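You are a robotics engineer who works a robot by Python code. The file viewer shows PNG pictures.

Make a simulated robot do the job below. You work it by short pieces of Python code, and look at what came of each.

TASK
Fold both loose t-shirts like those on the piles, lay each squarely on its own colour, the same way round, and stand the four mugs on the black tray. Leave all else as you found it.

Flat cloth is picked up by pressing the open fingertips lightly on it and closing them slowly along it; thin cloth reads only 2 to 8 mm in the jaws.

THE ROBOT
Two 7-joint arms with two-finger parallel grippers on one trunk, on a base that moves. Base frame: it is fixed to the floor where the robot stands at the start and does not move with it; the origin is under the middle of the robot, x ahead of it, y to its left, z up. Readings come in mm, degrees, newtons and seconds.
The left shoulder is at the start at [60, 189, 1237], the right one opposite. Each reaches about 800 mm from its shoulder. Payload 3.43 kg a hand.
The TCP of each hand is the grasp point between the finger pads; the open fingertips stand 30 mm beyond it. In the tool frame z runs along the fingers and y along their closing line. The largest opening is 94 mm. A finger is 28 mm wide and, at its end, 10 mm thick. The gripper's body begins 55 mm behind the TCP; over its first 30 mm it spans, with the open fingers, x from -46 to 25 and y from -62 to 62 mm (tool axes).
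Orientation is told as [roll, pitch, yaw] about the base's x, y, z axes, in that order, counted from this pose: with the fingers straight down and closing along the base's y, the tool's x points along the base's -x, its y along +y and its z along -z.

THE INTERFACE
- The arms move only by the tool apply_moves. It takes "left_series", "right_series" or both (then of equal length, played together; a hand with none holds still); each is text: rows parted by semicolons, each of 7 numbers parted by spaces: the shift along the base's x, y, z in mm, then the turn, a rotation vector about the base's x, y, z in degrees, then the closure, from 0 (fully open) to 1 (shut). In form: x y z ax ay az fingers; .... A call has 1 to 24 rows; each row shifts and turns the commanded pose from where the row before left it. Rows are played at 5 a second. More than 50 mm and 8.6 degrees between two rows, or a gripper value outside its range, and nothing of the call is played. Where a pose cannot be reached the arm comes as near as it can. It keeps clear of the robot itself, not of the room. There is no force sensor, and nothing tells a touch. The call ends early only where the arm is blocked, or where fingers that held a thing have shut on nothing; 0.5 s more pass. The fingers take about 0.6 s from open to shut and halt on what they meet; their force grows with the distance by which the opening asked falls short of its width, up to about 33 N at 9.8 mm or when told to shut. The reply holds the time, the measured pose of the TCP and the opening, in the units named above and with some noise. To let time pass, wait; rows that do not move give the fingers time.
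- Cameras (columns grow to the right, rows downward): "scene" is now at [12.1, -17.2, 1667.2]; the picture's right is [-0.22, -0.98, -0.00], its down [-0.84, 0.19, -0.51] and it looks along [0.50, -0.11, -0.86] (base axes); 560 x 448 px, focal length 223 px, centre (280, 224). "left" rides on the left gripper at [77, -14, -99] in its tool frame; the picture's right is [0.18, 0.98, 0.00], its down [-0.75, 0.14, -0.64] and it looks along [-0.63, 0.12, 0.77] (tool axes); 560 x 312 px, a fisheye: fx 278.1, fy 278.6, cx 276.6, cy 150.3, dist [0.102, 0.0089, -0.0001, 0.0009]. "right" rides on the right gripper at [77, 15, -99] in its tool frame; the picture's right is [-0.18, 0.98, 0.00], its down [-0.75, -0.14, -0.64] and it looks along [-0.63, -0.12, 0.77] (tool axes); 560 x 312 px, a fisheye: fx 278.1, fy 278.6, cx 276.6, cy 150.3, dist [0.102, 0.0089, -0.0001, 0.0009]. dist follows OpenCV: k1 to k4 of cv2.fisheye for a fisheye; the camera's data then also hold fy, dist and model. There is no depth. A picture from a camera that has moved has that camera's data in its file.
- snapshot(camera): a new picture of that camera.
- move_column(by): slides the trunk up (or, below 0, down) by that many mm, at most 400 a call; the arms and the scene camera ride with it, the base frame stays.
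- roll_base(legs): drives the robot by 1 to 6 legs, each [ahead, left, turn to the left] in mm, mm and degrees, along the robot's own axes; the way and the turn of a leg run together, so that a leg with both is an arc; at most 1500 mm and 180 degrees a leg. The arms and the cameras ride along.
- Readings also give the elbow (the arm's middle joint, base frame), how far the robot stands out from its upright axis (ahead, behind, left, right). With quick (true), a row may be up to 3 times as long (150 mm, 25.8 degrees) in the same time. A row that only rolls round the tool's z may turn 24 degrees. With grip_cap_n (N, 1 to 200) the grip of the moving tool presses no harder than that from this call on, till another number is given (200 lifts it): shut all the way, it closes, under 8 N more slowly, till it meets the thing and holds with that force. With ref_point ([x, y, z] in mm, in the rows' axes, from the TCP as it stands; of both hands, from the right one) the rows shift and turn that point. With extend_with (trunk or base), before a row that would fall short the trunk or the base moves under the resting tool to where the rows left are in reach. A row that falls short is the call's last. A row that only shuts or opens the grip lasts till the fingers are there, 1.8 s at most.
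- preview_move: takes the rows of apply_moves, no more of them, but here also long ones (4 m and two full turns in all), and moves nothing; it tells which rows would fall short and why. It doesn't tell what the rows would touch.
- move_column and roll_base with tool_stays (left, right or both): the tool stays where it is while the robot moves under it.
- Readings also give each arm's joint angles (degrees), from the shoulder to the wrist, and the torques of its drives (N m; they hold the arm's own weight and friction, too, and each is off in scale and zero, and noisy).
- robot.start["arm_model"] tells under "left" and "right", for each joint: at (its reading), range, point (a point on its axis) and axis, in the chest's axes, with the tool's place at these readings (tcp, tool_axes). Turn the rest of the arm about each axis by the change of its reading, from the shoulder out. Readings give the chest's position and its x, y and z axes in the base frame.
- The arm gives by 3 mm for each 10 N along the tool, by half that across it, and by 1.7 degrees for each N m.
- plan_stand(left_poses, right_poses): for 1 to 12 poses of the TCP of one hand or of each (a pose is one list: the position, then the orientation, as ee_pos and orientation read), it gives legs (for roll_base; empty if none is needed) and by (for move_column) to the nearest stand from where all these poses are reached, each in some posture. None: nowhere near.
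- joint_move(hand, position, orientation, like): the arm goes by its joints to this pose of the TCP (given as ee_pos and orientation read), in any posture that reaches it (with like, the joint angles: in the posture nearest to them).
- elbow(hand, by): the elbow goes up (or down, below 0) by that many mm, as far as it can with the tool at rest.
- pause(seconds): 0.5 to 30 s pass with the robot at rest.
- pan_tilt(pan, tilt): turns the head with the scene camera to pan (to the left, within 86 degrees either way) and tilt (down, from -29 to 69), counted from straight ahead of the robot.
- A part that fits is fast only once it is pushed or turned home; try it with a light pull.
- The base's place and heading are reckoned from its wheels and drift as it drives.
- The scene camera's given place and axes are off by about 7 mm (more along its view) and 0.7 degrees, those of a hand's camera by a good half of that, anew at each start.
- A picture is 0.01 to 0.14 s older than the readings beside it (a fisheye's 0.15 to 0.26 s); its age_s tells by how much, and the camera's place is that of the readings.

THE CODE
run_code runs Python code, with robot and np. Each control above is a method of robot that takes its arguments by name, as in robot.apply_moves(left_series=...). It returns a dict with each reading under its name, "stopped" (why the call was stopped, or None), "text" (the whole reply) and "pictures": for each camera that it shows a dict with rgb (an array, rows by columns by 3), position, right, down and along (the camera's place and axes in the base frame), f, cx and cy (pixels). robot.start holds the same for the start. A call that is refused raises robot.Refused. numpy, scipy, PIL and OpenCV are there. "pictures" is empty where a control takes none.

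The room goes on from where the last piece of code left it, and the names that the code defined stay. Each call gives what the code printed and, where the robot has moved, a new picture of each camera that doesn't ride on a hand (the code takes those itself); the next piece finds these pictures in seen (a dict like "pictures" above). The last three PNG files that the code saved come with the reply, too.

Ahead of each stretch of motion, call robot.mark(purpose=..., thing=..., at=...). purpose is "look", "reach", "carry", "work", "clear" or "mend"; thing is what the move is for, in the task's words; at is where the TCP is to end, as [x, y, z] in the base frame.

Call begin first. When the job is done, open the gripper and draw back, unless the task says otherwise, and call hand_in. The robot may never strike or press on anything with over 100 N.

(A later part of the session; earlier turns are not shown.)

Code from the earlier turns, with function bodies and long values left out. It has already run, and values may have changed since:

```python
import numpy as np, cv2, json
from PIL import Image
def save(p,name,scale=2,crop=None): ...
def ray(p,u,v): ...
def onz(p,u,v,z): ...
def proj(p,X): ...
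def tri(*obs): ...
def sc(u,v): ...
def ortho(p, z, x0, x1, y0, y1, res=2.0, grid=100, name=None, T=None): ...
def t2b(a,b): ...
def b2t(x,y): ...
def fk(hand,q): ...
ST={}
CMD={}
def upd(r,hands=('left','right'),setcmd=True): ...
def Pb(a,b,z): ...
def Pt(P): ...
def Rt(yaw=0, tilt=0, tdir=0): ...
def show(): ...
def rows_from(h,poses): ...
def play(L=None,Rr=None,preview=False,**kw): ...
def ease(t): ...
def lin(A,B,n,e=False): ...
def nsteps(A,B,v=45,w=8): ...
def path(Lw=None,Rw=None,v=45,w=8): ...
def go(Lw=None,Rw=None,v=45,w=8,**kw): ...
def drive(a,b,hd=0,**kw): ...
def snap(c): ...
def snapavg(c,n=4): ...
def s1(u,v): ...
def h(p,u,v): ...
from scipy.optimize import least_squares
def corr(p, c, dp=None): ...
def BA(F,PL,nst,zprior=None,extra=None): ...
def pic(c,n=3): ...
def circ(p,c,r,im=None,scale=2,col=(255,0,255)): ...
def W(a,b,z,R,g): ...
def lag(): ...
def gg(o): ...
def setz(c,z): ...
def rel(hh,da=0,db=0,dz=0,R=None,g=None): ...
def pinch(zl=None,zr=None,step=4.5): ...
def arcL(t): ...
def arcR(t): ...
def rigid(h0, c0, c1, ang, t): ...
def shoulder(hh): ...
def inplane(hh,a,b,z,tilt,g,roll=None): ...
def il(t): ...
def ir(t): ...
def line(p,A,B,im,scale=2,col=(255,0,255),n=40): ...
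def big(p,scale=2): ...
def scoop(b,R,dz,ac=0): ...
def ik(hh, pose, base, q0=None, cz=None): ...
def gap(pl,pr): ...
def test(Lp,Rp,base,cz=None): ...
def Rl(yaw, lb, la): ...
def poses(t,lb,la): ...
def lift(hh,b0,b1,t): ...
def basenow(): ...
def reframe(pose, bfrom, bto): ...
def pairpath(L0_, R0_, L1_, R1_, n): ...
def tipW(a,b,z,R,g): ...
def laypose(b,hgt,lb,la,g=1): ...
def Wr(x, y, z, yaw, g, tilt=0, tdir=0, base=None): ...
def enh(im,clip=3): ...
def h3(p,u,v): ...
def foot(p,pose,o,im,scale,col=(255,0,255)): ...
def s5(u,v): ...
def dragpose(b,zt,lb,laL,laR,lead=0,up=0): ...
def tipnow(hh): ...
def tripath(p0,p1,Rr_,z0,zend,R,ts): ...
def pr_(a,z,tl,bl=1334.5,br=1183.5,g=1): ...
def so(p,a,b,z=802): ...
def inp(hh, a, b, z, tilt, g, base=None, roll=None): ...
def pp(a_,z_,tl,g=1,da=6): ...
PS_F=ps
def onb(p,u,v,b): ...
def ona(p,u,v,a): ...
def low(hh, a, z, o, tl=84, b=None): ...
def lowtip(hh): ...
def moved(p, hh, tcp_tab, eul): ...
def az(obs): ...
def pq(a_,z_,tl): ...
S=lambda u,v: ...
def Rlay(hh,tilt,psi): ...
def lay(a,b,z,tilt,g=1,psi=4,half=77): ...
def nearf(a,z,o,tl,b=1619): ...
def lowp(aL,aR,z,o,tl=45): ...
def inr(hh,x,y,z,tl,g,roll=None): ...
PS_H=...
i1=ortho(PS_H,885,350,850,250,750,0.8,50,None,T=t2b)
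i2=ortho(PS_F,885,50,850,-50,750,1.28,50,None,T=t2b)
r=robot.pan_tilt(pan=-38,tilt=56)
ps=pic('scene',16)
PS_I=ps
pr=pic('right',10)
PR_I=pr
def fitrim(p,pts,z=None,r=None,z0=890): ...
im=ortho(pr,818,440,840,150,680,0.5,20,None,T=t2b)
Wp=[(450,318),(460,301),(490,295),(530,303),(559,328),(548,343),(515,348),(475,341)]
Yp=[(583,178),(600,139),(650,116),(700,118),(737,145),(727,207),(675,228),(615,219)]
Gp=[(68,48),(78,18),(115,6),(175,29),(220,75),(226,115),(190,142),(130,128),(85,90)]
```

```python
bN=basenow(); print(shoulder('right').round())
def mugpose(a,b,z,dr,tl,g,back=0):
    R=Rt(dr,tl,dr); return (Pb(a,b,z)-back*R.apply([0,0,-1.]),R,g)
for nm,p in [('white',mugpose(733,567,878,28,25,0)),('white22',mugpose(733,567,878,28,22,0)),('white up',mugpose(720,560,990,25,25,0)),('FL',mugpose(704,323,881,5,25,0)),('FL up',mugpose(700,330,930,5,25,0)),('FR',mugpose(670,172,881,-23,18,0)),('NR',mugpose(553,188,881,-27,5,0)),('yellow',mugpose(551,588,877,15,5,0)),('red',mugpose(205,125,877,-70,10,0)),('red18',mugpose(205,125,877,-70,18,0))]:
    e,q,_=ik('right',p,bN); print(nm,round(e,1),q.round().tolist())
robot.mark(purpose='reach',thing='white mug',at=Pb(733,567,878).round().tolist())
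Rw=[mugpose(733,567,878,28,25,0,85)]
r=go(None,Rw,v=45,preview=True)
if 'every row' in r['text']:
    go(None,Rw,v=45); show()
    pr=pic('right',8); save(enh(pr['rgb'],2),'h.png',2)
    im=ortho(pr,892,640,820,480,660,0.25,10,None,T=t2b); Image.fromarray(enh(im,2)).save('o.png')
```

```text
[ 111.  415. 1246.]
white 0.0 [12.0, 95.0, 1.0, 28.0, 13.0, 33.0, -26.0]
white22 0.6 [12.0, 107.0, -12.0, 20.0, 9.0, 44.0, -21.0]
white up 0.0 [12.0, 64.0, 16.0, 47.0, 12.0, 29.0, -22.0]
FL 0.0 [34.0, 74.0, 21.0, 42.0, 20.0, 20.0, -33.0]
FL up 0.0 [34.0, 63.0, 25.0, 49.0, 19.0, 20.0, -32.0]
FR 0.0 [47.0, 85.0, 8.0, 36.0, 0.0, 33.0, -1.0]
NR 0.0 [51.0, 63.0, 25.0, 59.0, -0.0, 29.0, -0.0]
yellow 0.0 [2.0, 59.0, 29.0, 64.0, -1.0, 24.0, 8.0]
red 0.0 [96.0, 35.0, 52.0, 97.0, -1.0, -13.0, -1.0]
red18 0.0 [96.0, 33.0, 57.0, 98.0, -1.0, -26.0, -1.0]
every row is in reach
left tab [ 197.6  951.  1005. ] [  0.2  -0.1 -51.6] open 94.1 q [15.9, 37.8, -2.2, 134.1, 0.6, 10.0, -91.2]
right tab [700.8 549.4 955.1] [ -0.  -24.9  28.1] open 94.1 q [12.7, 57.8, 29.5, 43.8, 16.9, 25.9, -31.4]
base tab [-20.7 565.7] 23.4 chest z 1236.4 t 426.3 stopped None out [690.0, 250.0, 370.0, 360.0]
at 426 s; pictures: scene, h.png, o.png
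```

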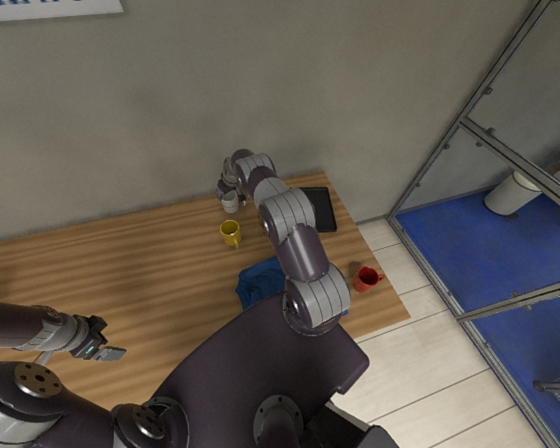

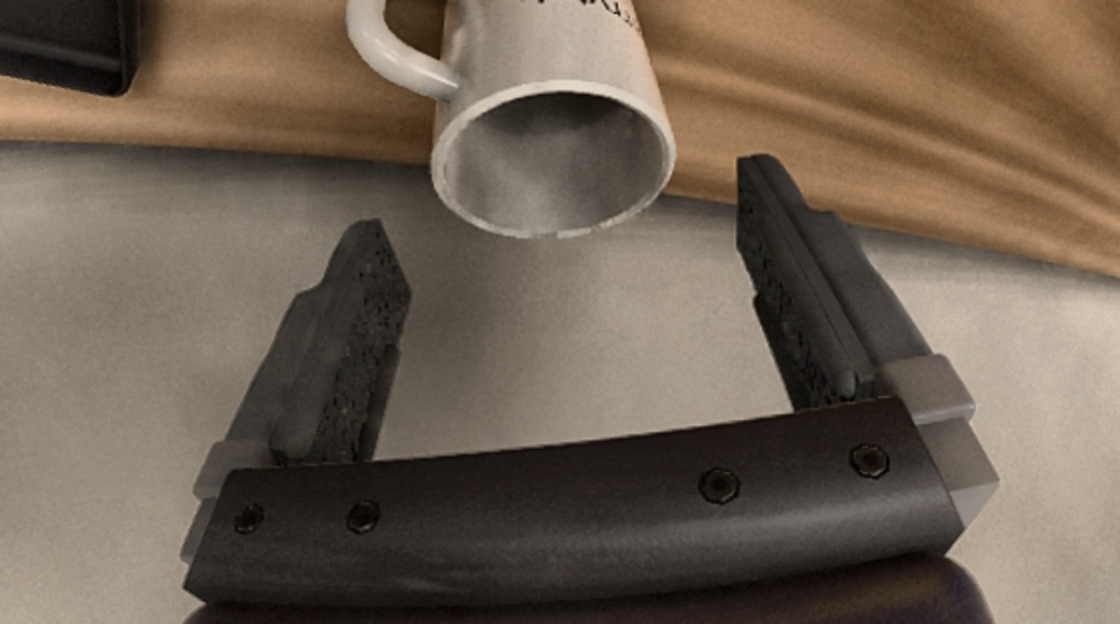

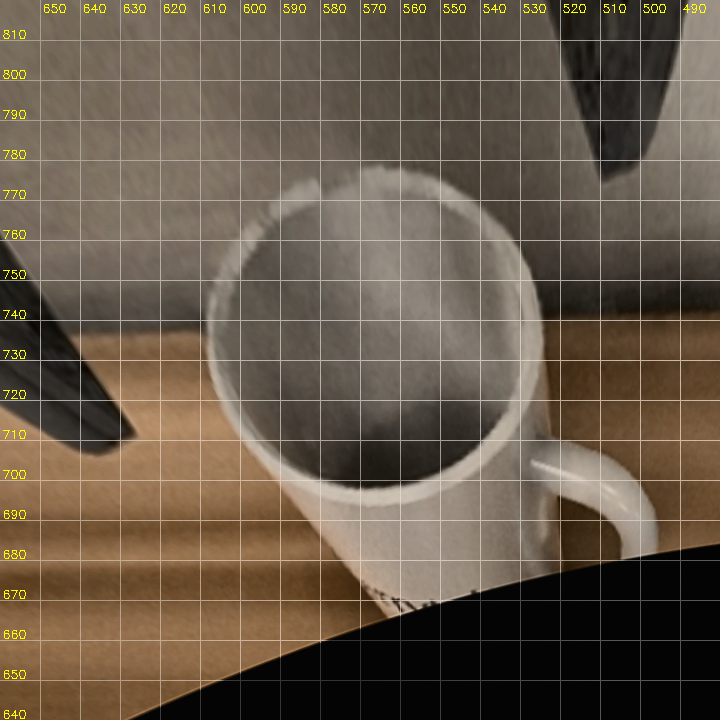

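```python
def fit2(views,r=None,z0=892):
    def f(x):
        o=[]
        for p,pts in views:
            Q=np.array([Pt(onz(*h(p,u,v),x[2]))[:2] for u,v in pts]); o+=list(np.hypot(*(Q-x[:2]).T)-(r or x[3]))
        return np.r_[o,1e-3*(x[3]-40)]
    p,pts=views[-1]; c=np.mean([Pt(onz(*h(p,u,v),z0))[:2] for u,v in pts],0)
    s=least_squares(f,[c[0],c[1],z0,40]); return s.x.round(1),np.abs(s.fun).max().round(1)
W2=[(430,170),(445,125),(490,95),(560,79),(630,92),(668,125),(676,160),(650,205),(590,233),(530,238),(470,222),(440,198)]
print(fit2([(PR_I,Wp),(pr,W2)]),fit2([(PR_I,Wp),(pr,W2)],r=40),fitrim(pr,W2,r=40))
# where the finger gap's middle lies in this camera's frame (mount error): pads' inner tip edges
R=CMD['right'][1]; P=np.array(ST['right_ee_pos']); X=R.apply([-1,0,0.]);Y=R.apply([0,1,0.]);Z=R.apply([0,0,-1.])
def intool(u,v,z=30):
    o,d=ray(*h(pr,u,v)); t=((P+Z*z-o)@Z)/(d@Z); q=o+d*t-P; return np.round([q@X,q@Y],1)
print(intool(381,220),intool(412,292),intool(738,157),intool(738,245))
print('tray corner',Pt(onz(*h(pr,124,96),820)).round(),Pt(onz(*h(PR_I,288,226),820)).round(),tri(h(pr,124,96),h(PR_I,288,226)),Pt(tri(h(pr,124,96),h(PR_I,288,226))[0]).round())
```

```text
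(array([737. , 567.6, 890.7,  42. ]), np.float64(2.9)) (array([731.3, 565.6, 894.6,  40. ]), np.float64(2.9)) (array([728. , 563.5, 898.7,  40. ]), np.float64(0.6))
[  8.2 -46.9] [-17.8 -46.8] [ 9.8 50.2] [-18.1  50.5]
tray corner [799. 382. 820.] [794. 388. 820.] (array([1180.3, -196.4,  824.3]), [2.5, 2.5]) [791. 388. 824.]
at 426 s; pictures: none, as the robot has not moved
```

```python
Rw=[mugpose(729.5,562.7,879,28,25,0,55),mugpose(729.5,562.7,879,28,25,0,0)]
go(None,Rw,v=[20,14]); lag()
pr=pic('right',4); save(enh(pr['rgb'],2),'h0.png',2)
c=CMD['right']
play(None,[(c[0],c[1],1)],grip_cap_n=25); print(ST['right_opening'],ST['time']); lag()
pr=pic('right',4); save(enh(pr['rgb'],2),'h.png',2)
```

```text
left lag [ 0.1 -0.6  0.2] tq [0.69, -16.34, -7.01, -0.21, 0.22, 0.11, 0.15]
right lag [-0.3 -0.1 -1.1] tq [0.05, -20.9, -9.59, -4.96, 0.16, -0.43, -0.02]
78.7 429.3
left lag [ 0.1 -0.5  0. ] tq [0.68, -16.73, -7.23, -0.35, 0.29, 0.15, 0.13]
right lag [-0.1 -0.5 -0.4] tq [-0.23, -21.0, -9.6, -5.49, 0.35, -0.67, -0.04]
at 429 s; pictures: scene, h0.png, h.png
```

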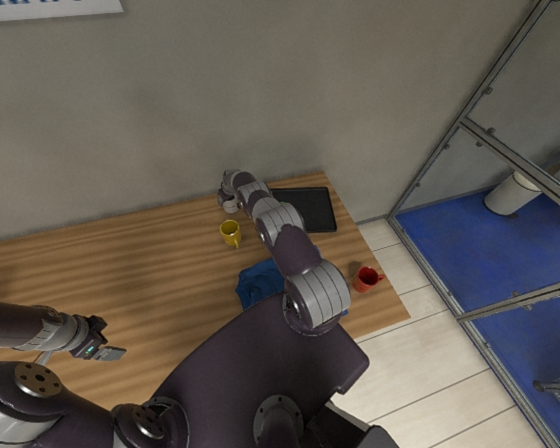

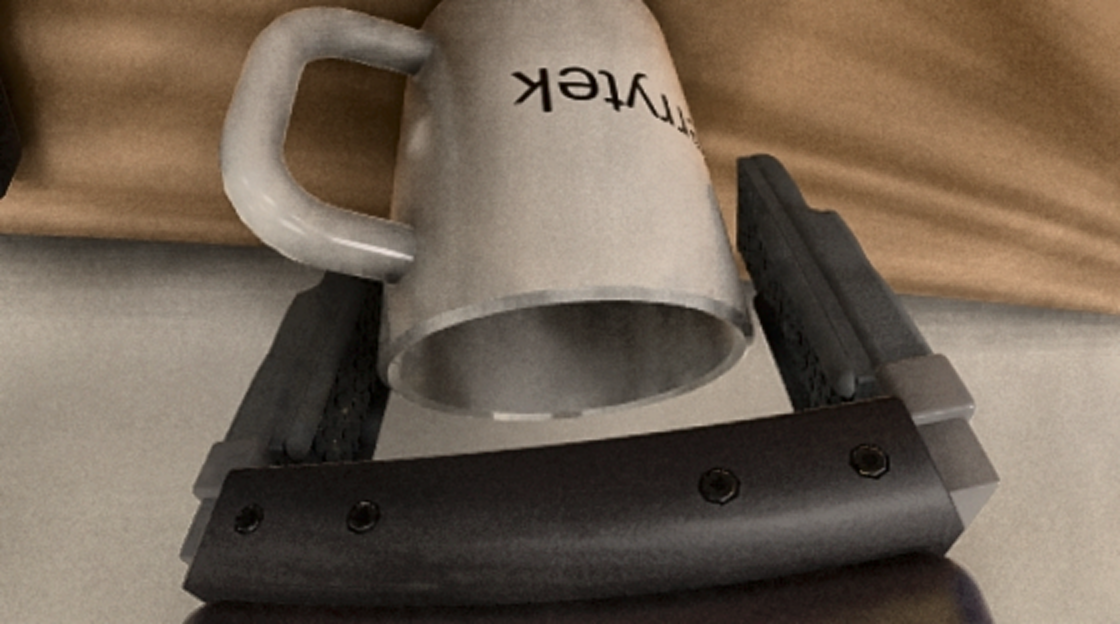

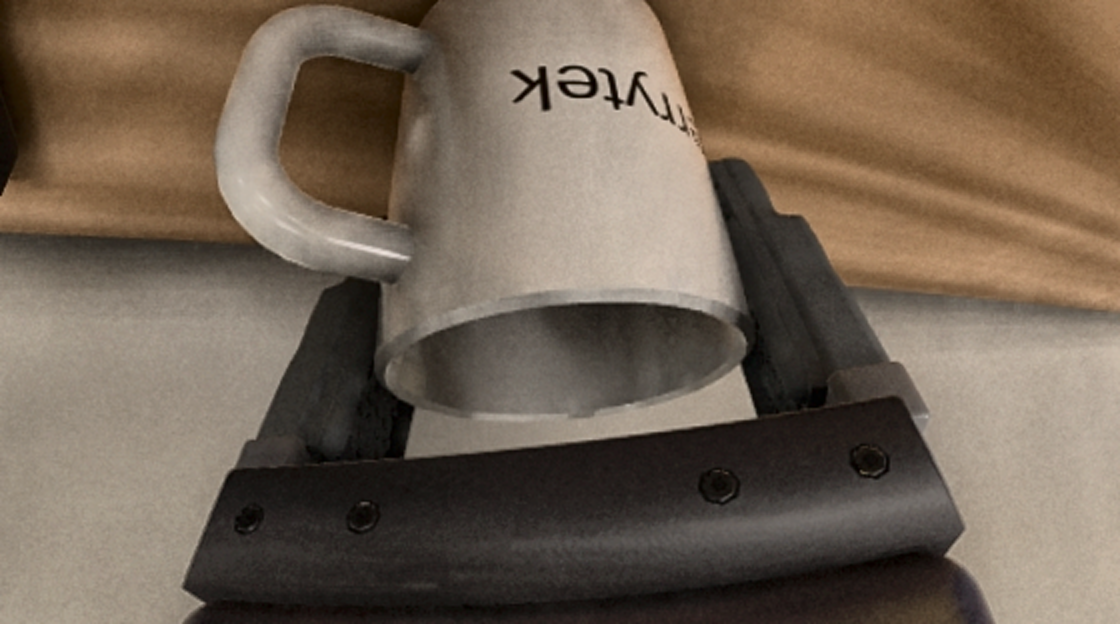

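```python
robot.mark(purpose='carry',thing='white mug',at=Pb(704,323,882).round().tolist())
Rw=[mugpose(728,560,898,28,25,1),mugpose(724,530,925,25,25,1),mugpose(712,400,932,13,25,1),mugpose(705,335,922,6,25,1),mugpose(704,323,903,5,25,1)]
r=go(None,Rw,v=[14,28,40,30,16],preview=True)
if 'every row' in r['text']:
    go(None,Rw,v=[14,28,40,30,16]); lag(); print(ST['right_opening'])
    pr=pic('right',8); ps=pic('scene',10); save(enh(pr['rgb'],3),'h.png',2)
    i1=ortho(pr,822,480,840,40,480,0.7,20,None,T=t2b); i2=ortho(ps,822,480,840,40,480,0.7,20,None,T=t2b)
    Image.fromarray(np.hstack([enh(i1,3),enh(i2,3)])).save('o.png')
```

```text
every row is in reach
left lag [ 0.3 -1.1  0.2] tq [0.62, -16.22, -7.16, -0.53, 0.3, 0.14, 0.14]
right lag [-0.5 -0.8 -0.5] tq [-0.27, -20.85, -10.98, -5.72, 0.02, -0.55, 0.12]
78.7
at 432 s; pictures: scene, h.png, o.png
```

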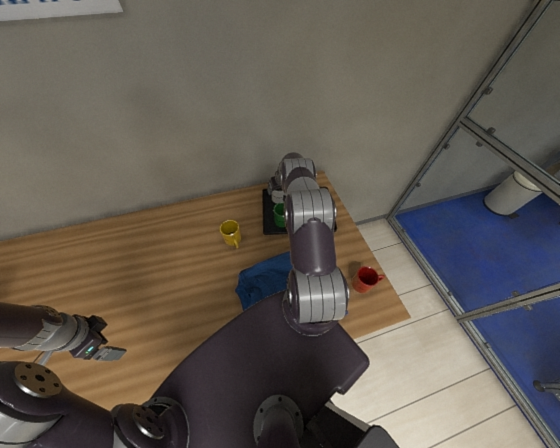

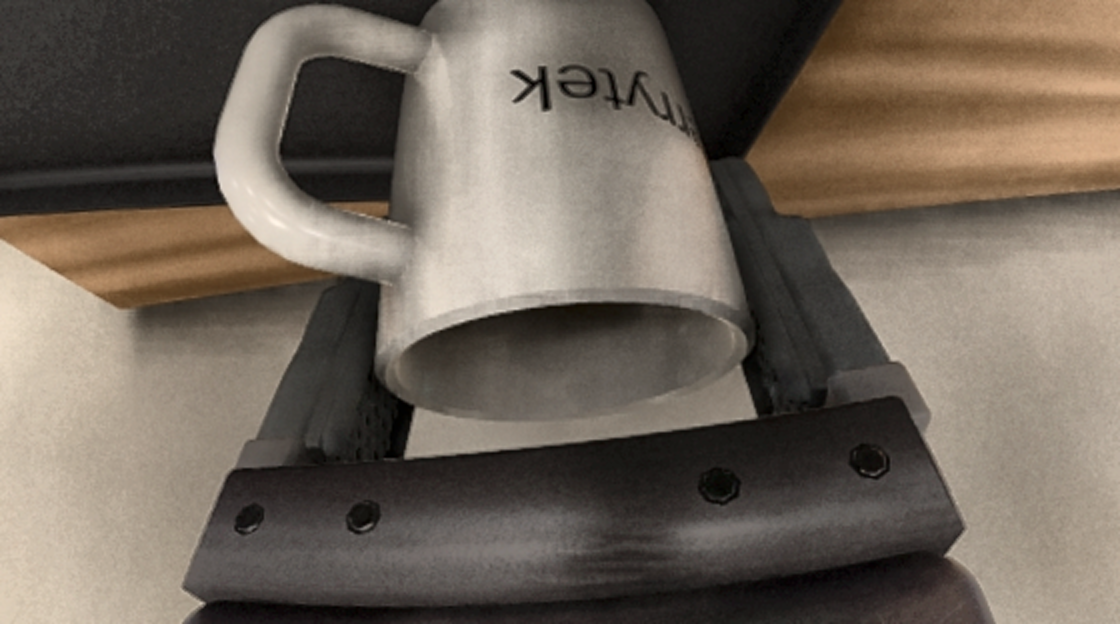

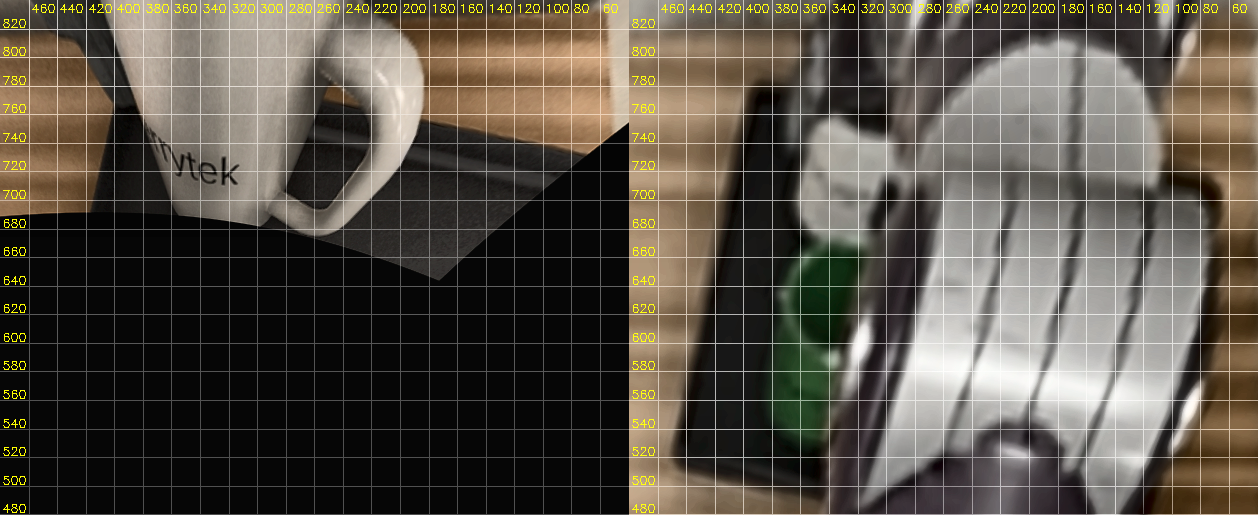

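```python
go(None,[mugpose(703,324,889,5,25,1),mugpose(703,324,881.5,5,25,1)],v=[8,4]); lag()
dz=(np.array(ST['right_ee_pos'])-CMD['right'][0])[2]; print(dz)
pr=pic('right',4); save(enh(pr['rgb'],3),'h0.png',2)
```

```text
left lag [ 0.2 -1.   0.2] tq [0.69, -15.8, -7.01, -0.52, 0.22, 0.09, 0.15]
right lag [ 0.2 -0.7  1. ] tq [-0.54, -19.18, -9.84, -5.64, 0.02, -0.63, 0.08]
1.0
at 434 s; pictures: scene, h0.png
```

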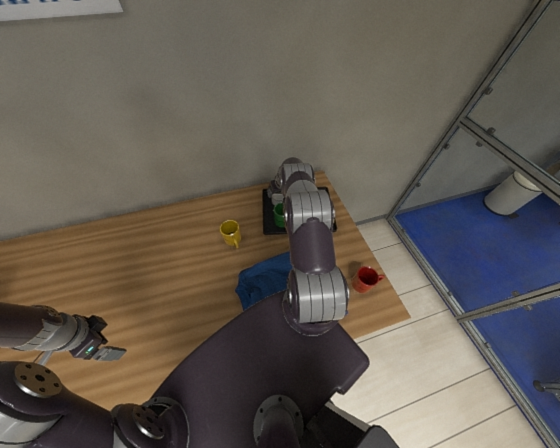

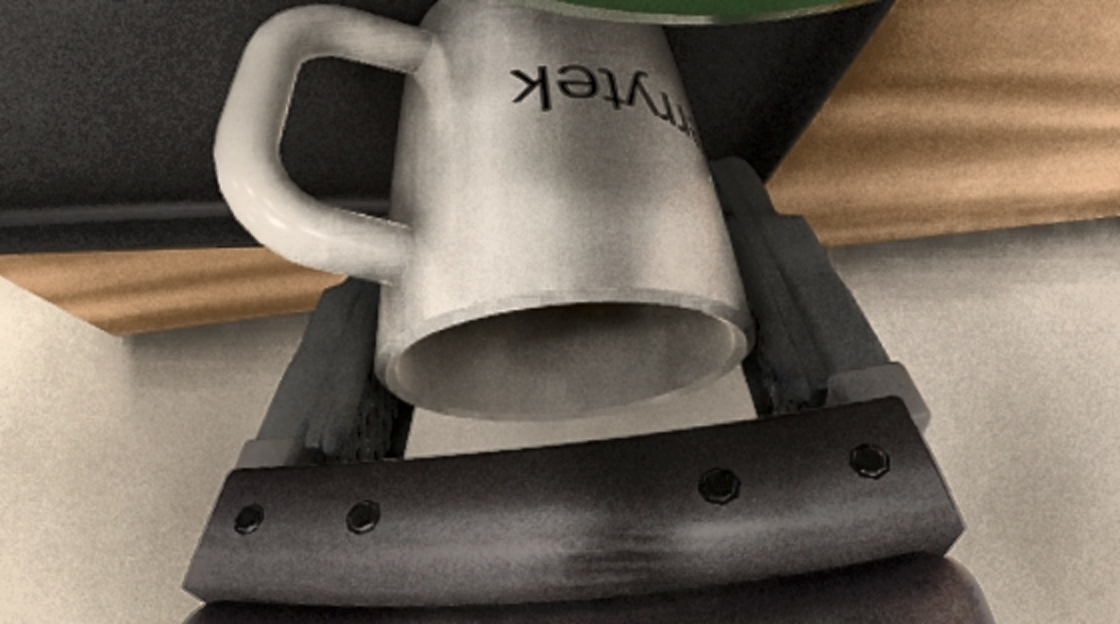

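```python
robot.mark(purpose='clear',thing='white mug',at=mugpose(703,324,882,5,25,0,80)[0].round().tolist())
c=CMD['right']; play(None,[(c[0],c[1],0)]); print(ST['right_opening'])
if ST['right_opening']>90:
    go(None,[mugpose(703,324,882,5,25,0,25),mugpose(703,324,884,5,25,0,80)],v=[14,28])
    pr=pic('right',6); PR_J=pr; save(enh(pr['rgb'],3),'h0.png',2)
    robot.mark(purpose='reach',thing='yellow mug',at=Pb(551,588,877).round().tolist())
    go(None,[mugpose(630,440,900,16,22,0,80),mugpose(551,588,877,30,18,0,85)],v=45); show()
    pr=pic('right',8); save(enh(pr['rgb'],2),'h.png',2)
    im=ortho(pr,893,460,640,500,680,0.25,10,None,T=t2b); Image.fromarray(enh(im,2)).save('o.png')
```

```text
93.8
left tab [ 198.7  951.1 1004.8] [  0.2  -0.1 -51.6] open 94.1 q [15.8, 37.9, -2.2, 133.9, 0.6, 10.1, -91.1]
right tab [528.1 575.  958.5] [  0.1 -17.9  30. ] open 93.8 q [3.5, 26.9, 49.3, 77.8, 21.3, 8.9, -30.9]
base tab [-20.7 565.7] 23.4 chest z 1236.5 t 438.7 stopped None out [540.0, 250.0, 370.0, 270.0]
at 439 s; pictures: scene, h0.png, h.png, o.png
```

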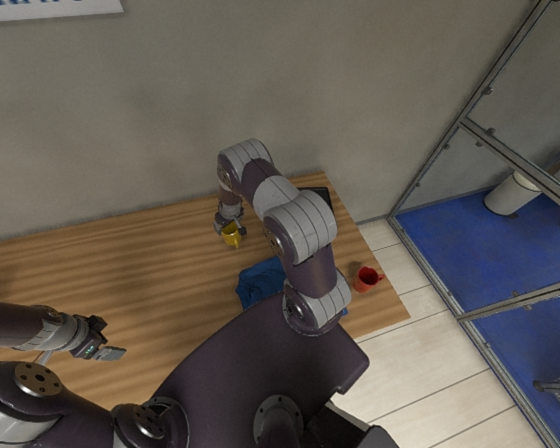

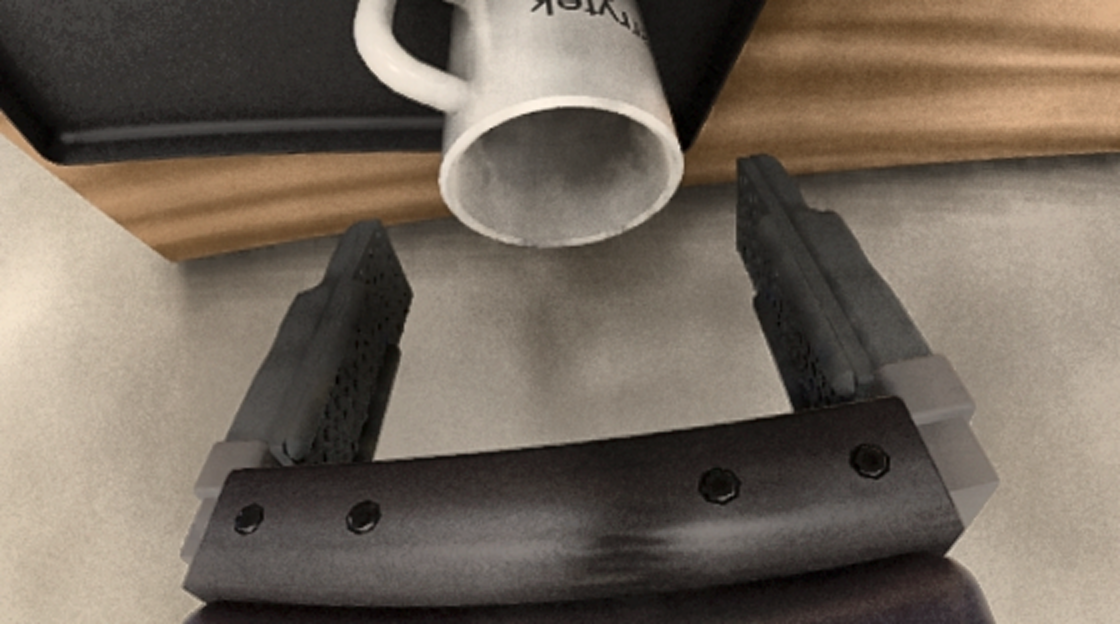

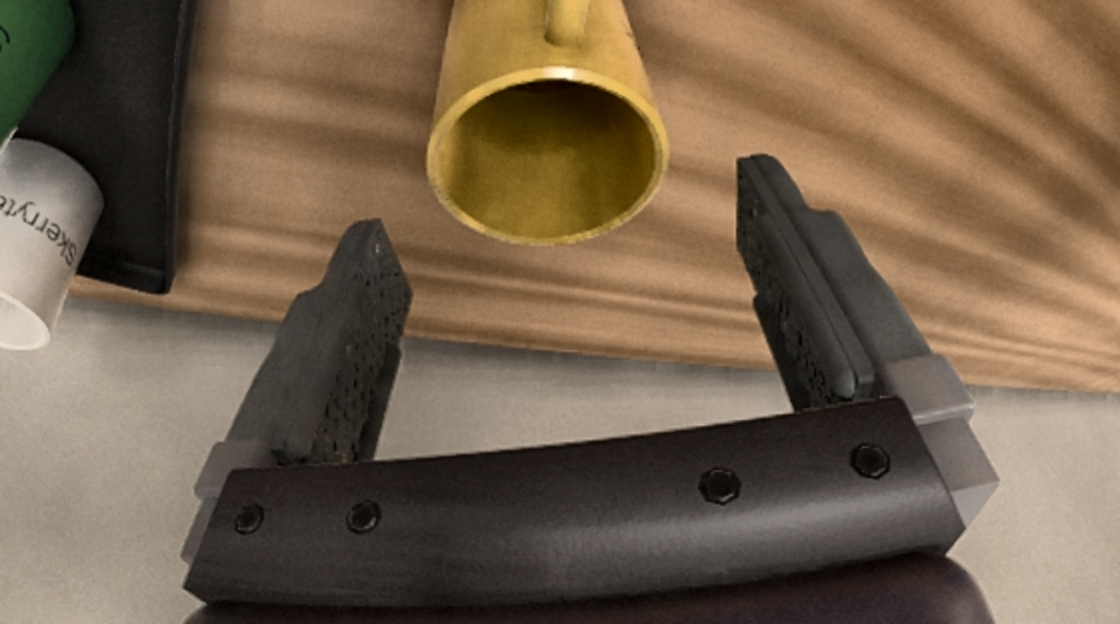

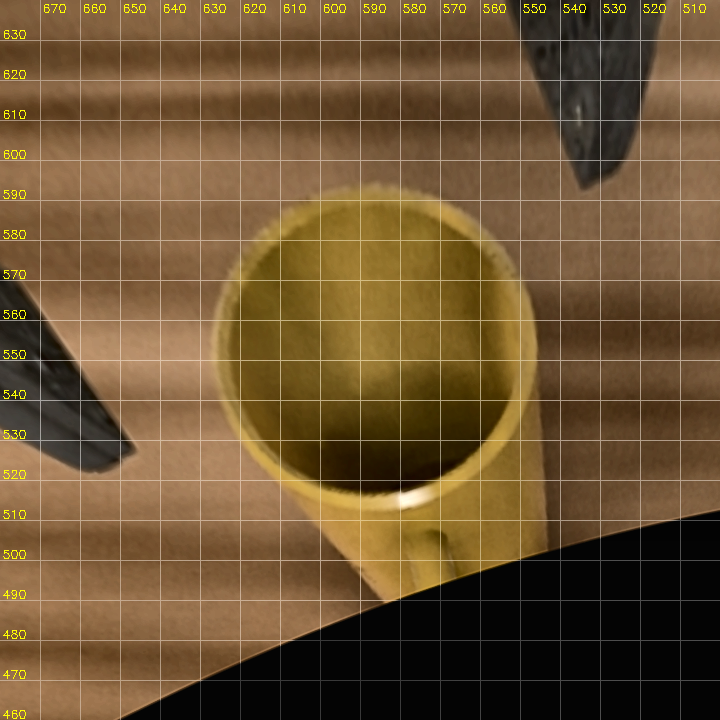

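```python
print('tray fr',Pt(onz(*h(PR_J,56,163),824)).round(),'far edge',Pt(onz(*h(PR_J,300,151),824)).round(),'right edge',Pt(onz(*h(PR_J,2,112),824)).round())
for uv in[(265,236),(336,231),(329,188)]: print(Pt(onz(PS_I,*uv,824)).round())
go(None,[mugpose(552,584.3,878,30,18,0,55),mugpose(552,584.3,878,30,18,0,0)],v=[20,14]); lag()
c=CMD['right']; play(None,[(c[0],c[1],1)]); print(ST['right_opening']); lag()
if 75<ST['right_opening']<82:
    robot.mark(purpose='carry',thing='yellow mug',at=Pb(672,172,881).round().tolist())
    # over the near part of the tray's row of mugs: high enough to pass the green and white rims
    Rw=[mugpose(552,584,900,30,18,1),mugpose(548,565,965,27,18,1),mugpose(552,490,1003,14,18,1),mugpose(585,330,1005,-10,18,1),mugpose(640,205,995,-28,18,1),mugpose(668,176,950,-32,18,1),mugpose(671,173,905,-32,18,1)]
    vv=[16,32,42,45,42,30,20]
    r=go(None,Rw,v=vv,preview=True)
```

```text
tray fr [720.  56. 824.] far edge [750. 195. 824.] right edge [678.  59. 824.]
[508. 443. 824.]
[449. 127. 824.]
[703.  57. 824.]
left lag [ 0.4 -0.2  0.1] tq [0.51, -16.19, -6.97, -0.4, 0.26, 0.11, 0.15]
right lag [-0.8 -0.6 -0.1] tq [-0.6, -16.22, -8.36, -3.26, 0.0, -0.31, 0.05]
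78.9
left lag [ 0.3 -0.3  0.1] tq [0.62, -16.68, -7.04, -0.27, 0.34, 0.12, 0.11]
right lag [-1.  -0.5 -0.1] tq [-0.8, -15.59, -8.21, -2.7, -0.03, -0.22, 0.04]
every row is in reach
at 441 s; pictures: scene
```

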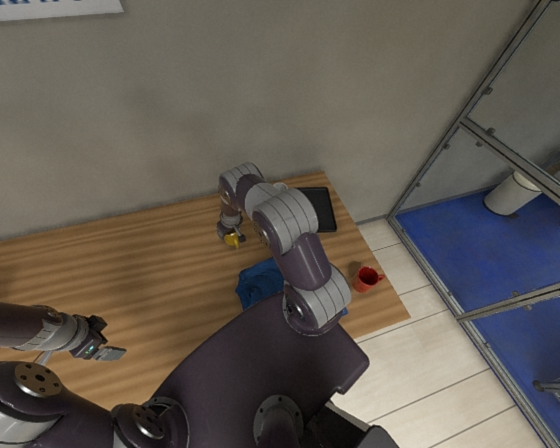

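```python
robot.mark(purpose='carry',thing='yellow mug',at=Pb(668,160,881).round().tolist())
Rw=[mugpose(552,584,900,30,18,1),mugpose(548,562,965,27,18,1),mugpose(552,488,1001,14,18,1),mugpose(583,330,1003,-10,18,1),mugpose(636,195,993,-28,18,1),mugpose(664,163,950,-32,18,1),mugpose(668,160,905,-32,18,1)]
r=go(None,Rw,v=vv,preview=True)
if 'every row' in r['text']:
    go(None,Rw,v=vv); lag(); print(ST['right_opening'])
    pr=pic('right',8); ps=pic('scene',10); save(enh(pr['rgb'],3),'h.png',2)
    i1=ortho(pr,824,440,840,0,480,0.8,20,None,T=t2b); i2=ortho(ps,824,440,840,0,480,0.8,20,None,T=t2b)
    Image.fromarray(np.hstack([enh(i1,3),enh(i2,3)])).save('o.png')
```

```text
every row is in reach
left lag [ 0.4 -1.2  0.5] tq [0.52, -16.48, -7.0, -0.23, 0.31, 0.12, 0.12]
right lag [-1.1 -0.  -0.6] tq [-0.03, -21.74, -11.28, -5.87, -0.03, -0.36, -0.01]
78.7
at 447 s; pictures: scene, h.png, o.png
```

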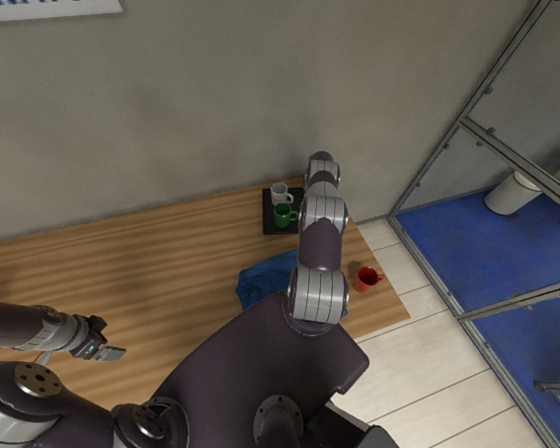

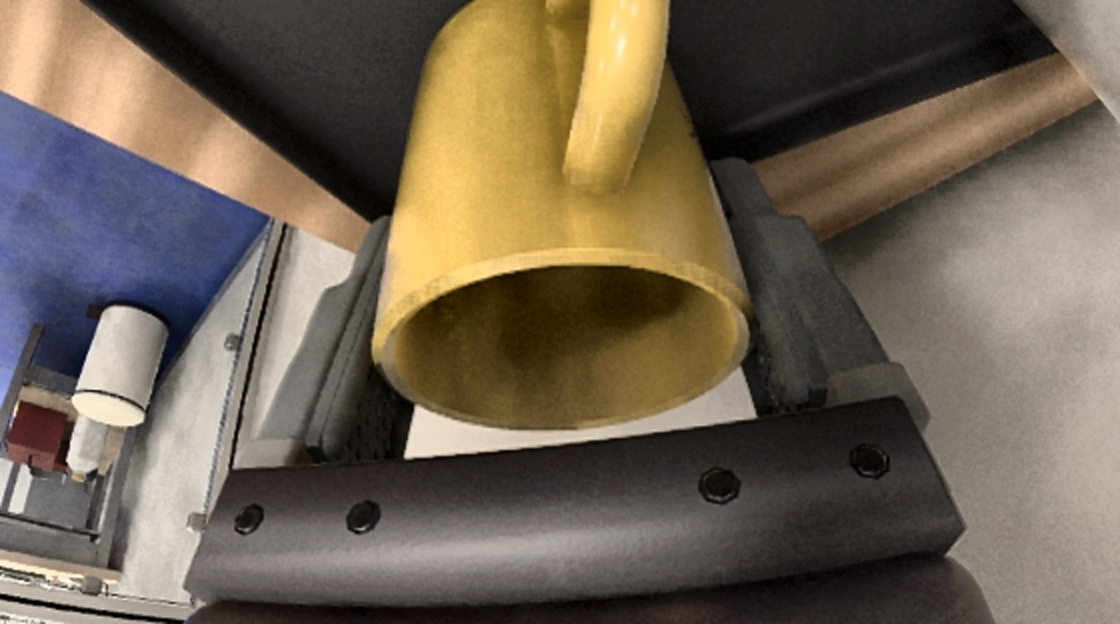

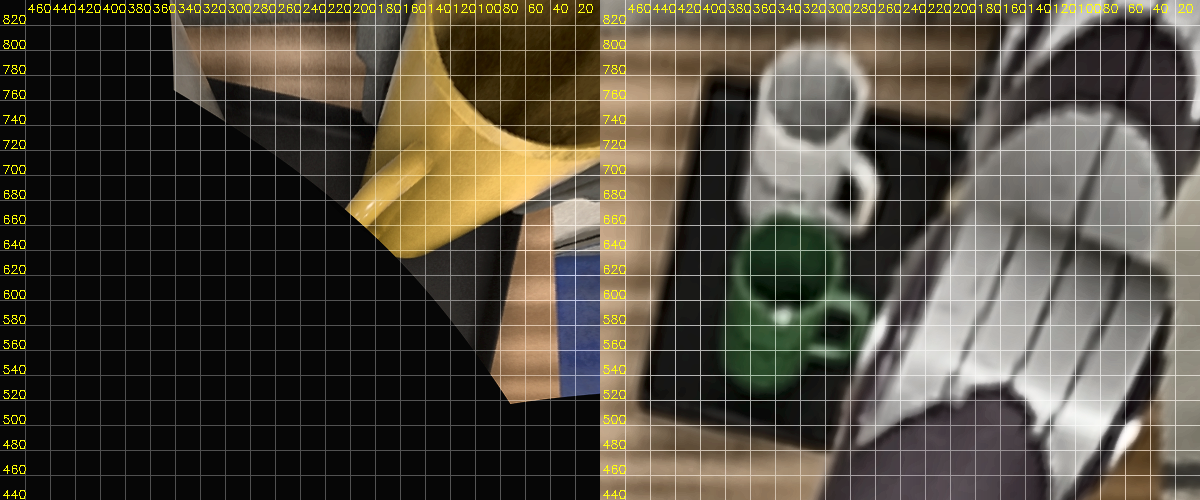

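```python
go(None,[mugpose(668,160,888,-32,18,1),mugpose(668,160,880.3,-32,18,1)],v=[9,4]); lag()
dz=(np.array(ST['right_ee_pos'])-CMD['right'][0])[2]; print(dz)
if dz>0.2:
    robot.mark(purpose='clear',thing='yellow mug',at=mugpose(668,160,881,-32,18,0,80)[0].round().tolist())
    c=CMD['right']; play(None,[(c[0],c[1],0)]); print(ST['right_opening'])
    go(None,[mugpose(668,160,881,-32,18,0,25),mugpose(668,160,883,-32,18,0,80)],v=[14,28])
    pr=pic('right',6); PR_K=pr; save(enh(pr['rgb'],3),'h0.png',2)
    robot.mark(purpose='reach',thing='red mug',at=Pb(203,125,878).round().tolist())
    Rw=[mugpose(430,130,900,-50,12,0,80),mugpose(203,125,877,-80,6,0,85)]
    r=go(None,Rw,v=48,preview=True)
    if 'every row' in r['text']:
        go(None,Rw,v=48); show()
        pr=pic('right',8); save(enh(pr['rgb'],2),'h.png',2)
        im=ortho(pr,894,110,290,30,210,0.25,10,None,T=t2b); Image.fromarray(enh(im,2)).save('o.png')
```

```text
left lag [-0.1 -0.7  0.5] tq [0.17, -15.89, -6.99, -0.41, 0.19, 0.09, 0.15]
right lag [-1.  -0.1  2.5] tq [0.07, -19.17, -9.19, -4.55, -0.03, -0.33, 0.02]
2.5
93.8
every row is in reach
left tab [ 198.2  950.2 1005.4] [  0.2   0.  -51.6] open 94.1 q [15.8, 38.1, -2.3, 133.8, 0.5, 10.2, -91.0]
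right tab [200.4 132.7 961.4] [ -0.1  -6.1 -80. ] open 93.8 q [94.8, 12.5, 52.6, 105.3, -16.1, 3.6, 24.4]
base tab [-20.7 565.7] 23.4 chest z 1236.4 t 453.2 stopped None out [410.0, 250.0, 370.0, 520.0]
at 453 s; pictures: scene, h0.png, h.png, o.png
```

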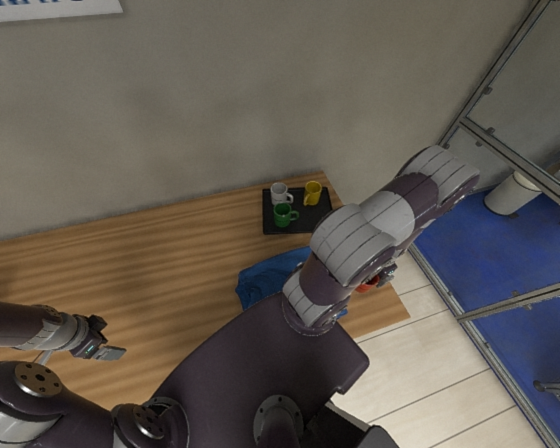

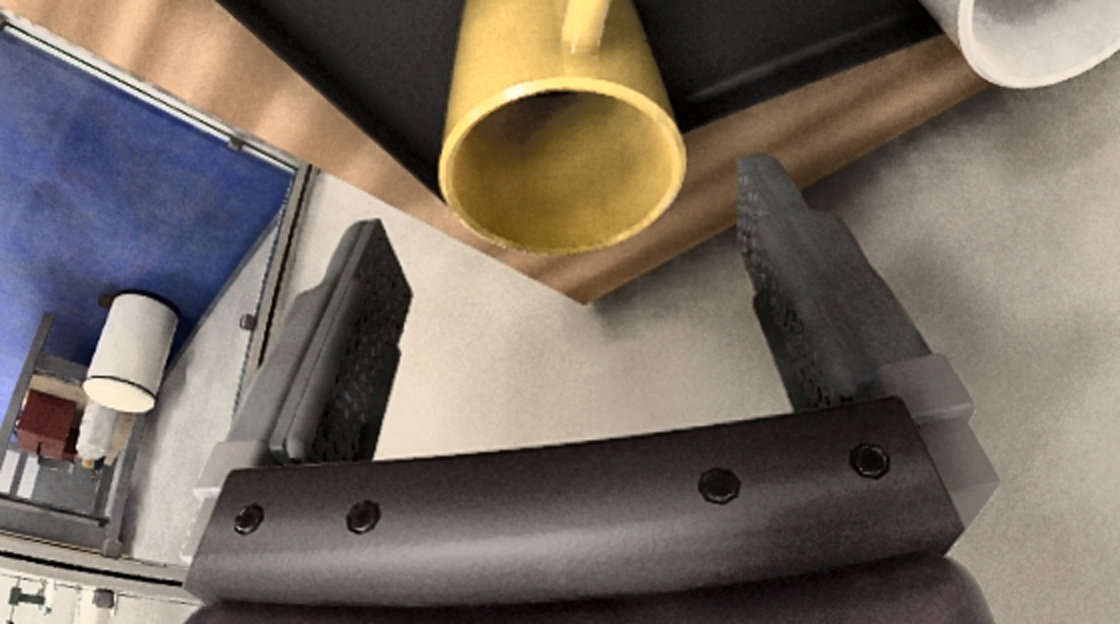

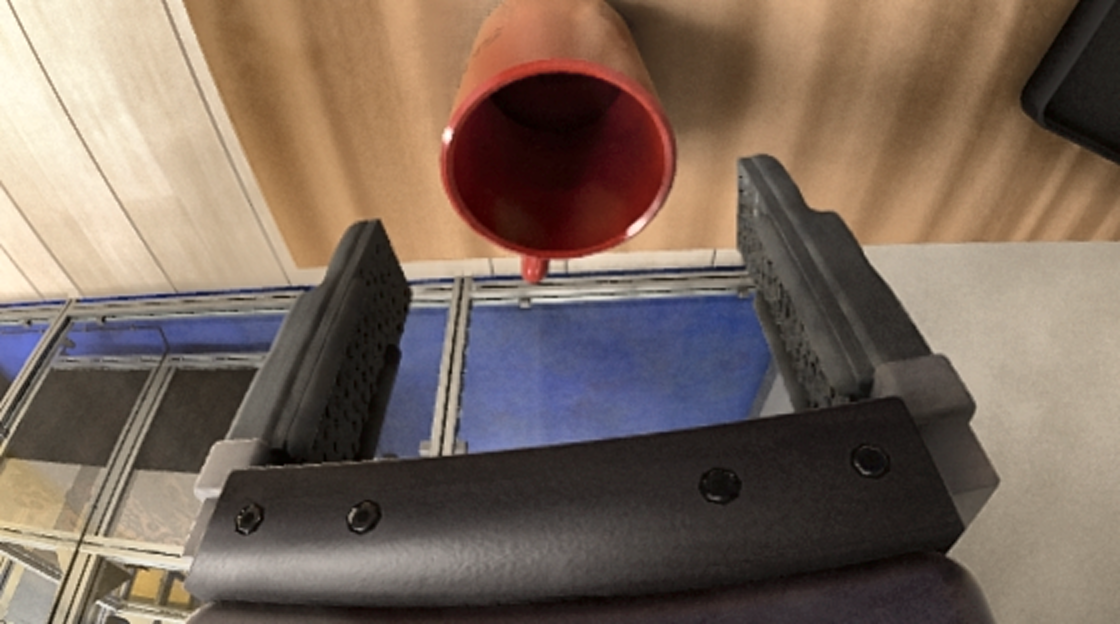

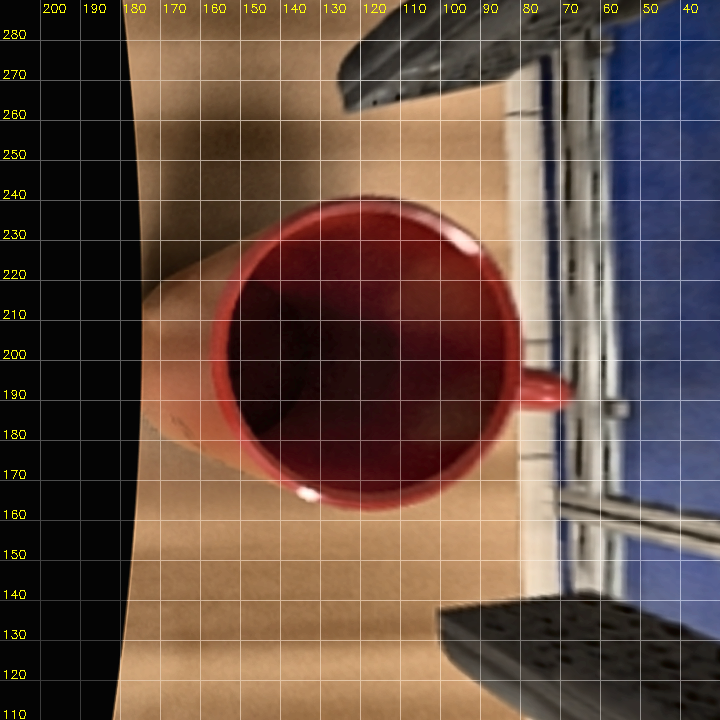

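```python
print('tray nr corner',Pt(onz(*h(pr,1024,108),822)).round())
go(None,[mugpose(200.5,119,875,-80,6,0,55),mugpose(200.5,119,875,-80,6,0,0)],v=[20,14]); lag()
c=CMD['right']; play(None,[(c[0],c[1],1)]); print(ST['right_opening']); lag()
if 75<ST['right_opening']<82:
    robot.mark(purpose='carry',thing='red mug',at=Pb(549,180,879).round().tolist())
    Rw=[mugpose(203,119,895,-80,6,1),mugpose(235,121,922,-74,6,1),mugpose(400,145,932,-50,6,1),mugpose(525,175,925,-35,6,1),mugpose(549,180,903,-33,6,1)]
    vv=[14,28,42,38,20]
    r=go(None,Rw,v=vv,preview=True)
    if 'every row' in r['text']:
        go(None,Rw,v=vv); lag(); print(ST['right_opening'])
        pr=pic('right',8); ps=pic('scene',10); save(enh(pr['rgb'],3),'h.png',2)
        i1=ortho(pr,824,400,800,0,480,0.8,20,None,T=t2b); i2=ortho(ps,824,400,800,0,480,0.8,20,None,T=t2b)
        Image.fromarray(np.hstack([enh(i1,3),enh(i2,3)])).save('o.png')
```

```text
tray nr corner [445. 120. 822.]
left lag [-0.2 -1.2  0.8] tq [0.62, -16.29, -7.03, -0.4, 0.18, 0.08, 0.14]
right lag [-1.4 -1.  -0.1] tq [0.44, -11.29, -6.82, -1.5, -0.14, -0.08, 0.14]
79.2
left lag [-0.4 -0.8  0.6] tq [0.63, -16.31, -7.21, -0.4, 0.4, 0.16, 0.1]
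right lag [-1.8 -1.   0.4] tq [0.26, -11.39, -5.81, -2.13, -0.01, -0.12, 0.11]
every row is in reach
left lag [ 0.6 -1.4  0.5] tq [0.6, -16.79, -7.04, -0.16, 0.31, 0.09, 0.13]
right lag [-1.6  0.  -0.2] tq [-0.35, -19.47, -9.78, -4.18, -0.04, -0.02, 0.06]
79.2
at 460 s; pictures: scene, h.png, o.png
```

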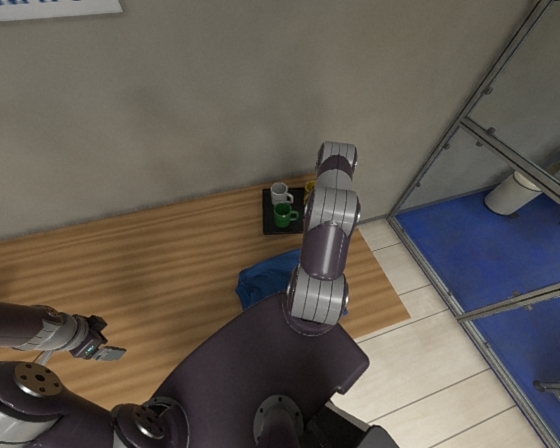

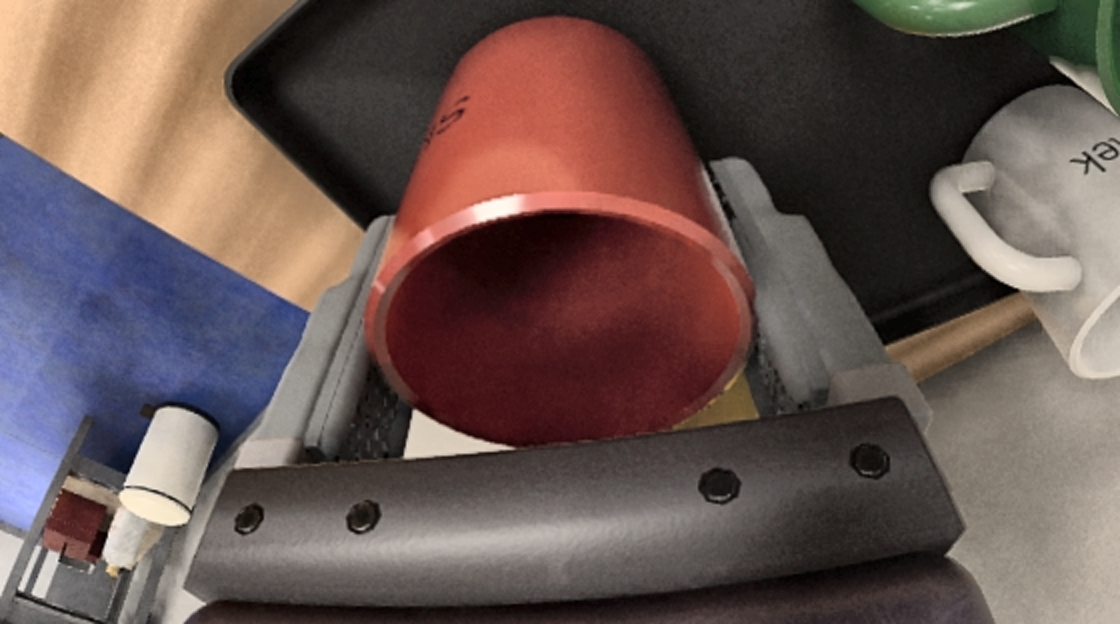

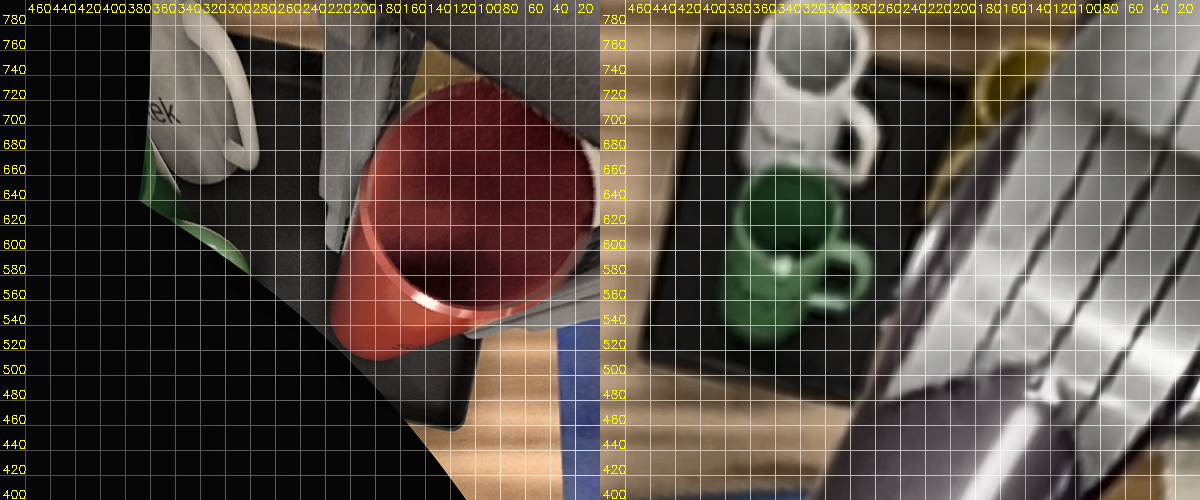

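```python
go(None,[mugpose(546,181,887,-33,6,1),mugpose(546,181,879,-33,6,1)],v=[8,4]); lag()
dz=(np.array(ST['right_ee_pos'])-CMD['right'][0])[2]; print(dz)
if dz<0.4:
    go(None,[mugpose(546,181,877,-33,6,1)],v=2); lag()
robot.mark(purpose='clear',thing='red mug',at=mugpose(546,181,880,-33,6,0,100)[0].round().tolist())
c=CMD['right']; play(None,[(c[0],c[1],0)]); print(ST['right_opening'])
go(None,[mugpose(546,181,880,-33,6,0,25),mugpose(540,185,882,-33,6,0,110)],v=[14,30])
pr=pic('right',6); save(enh(pr['rgb'],3),'h.png',2); show()
```

```text
left lag [ 0.1 -1.   0.4] tq [0.32, -16.07, -6.98, -0.37, 0.25, 0.11, 0.16]
right lag [-1.1 -0.5  2.1] tq [0.6, -16.76, -7.91, -3.08, -0.16, 0.3, 0.0]
2.1000000000000227
94.1
left tab [ 199.1  950.2 1005.1] [  0.2   0.  -51.6] open 94.1 q [15.8, 38.0, -2.3, 133.8, 0.5, 10.2, -91.0]
right tab [528.9 191.8 991.2] [ -0.3  -6.2 -33.1] open 94.1 q [50.8, 39.4, 26.6, 77.2, -1.6, 30.6, 6.9]
base tab [-20.7 565.7] 23.4 chest z 1236.3 t 463.5 stopped None out [420.0, 250.0, 370.0, 600.0]
at 463 s; pictures: scene, h.png
```

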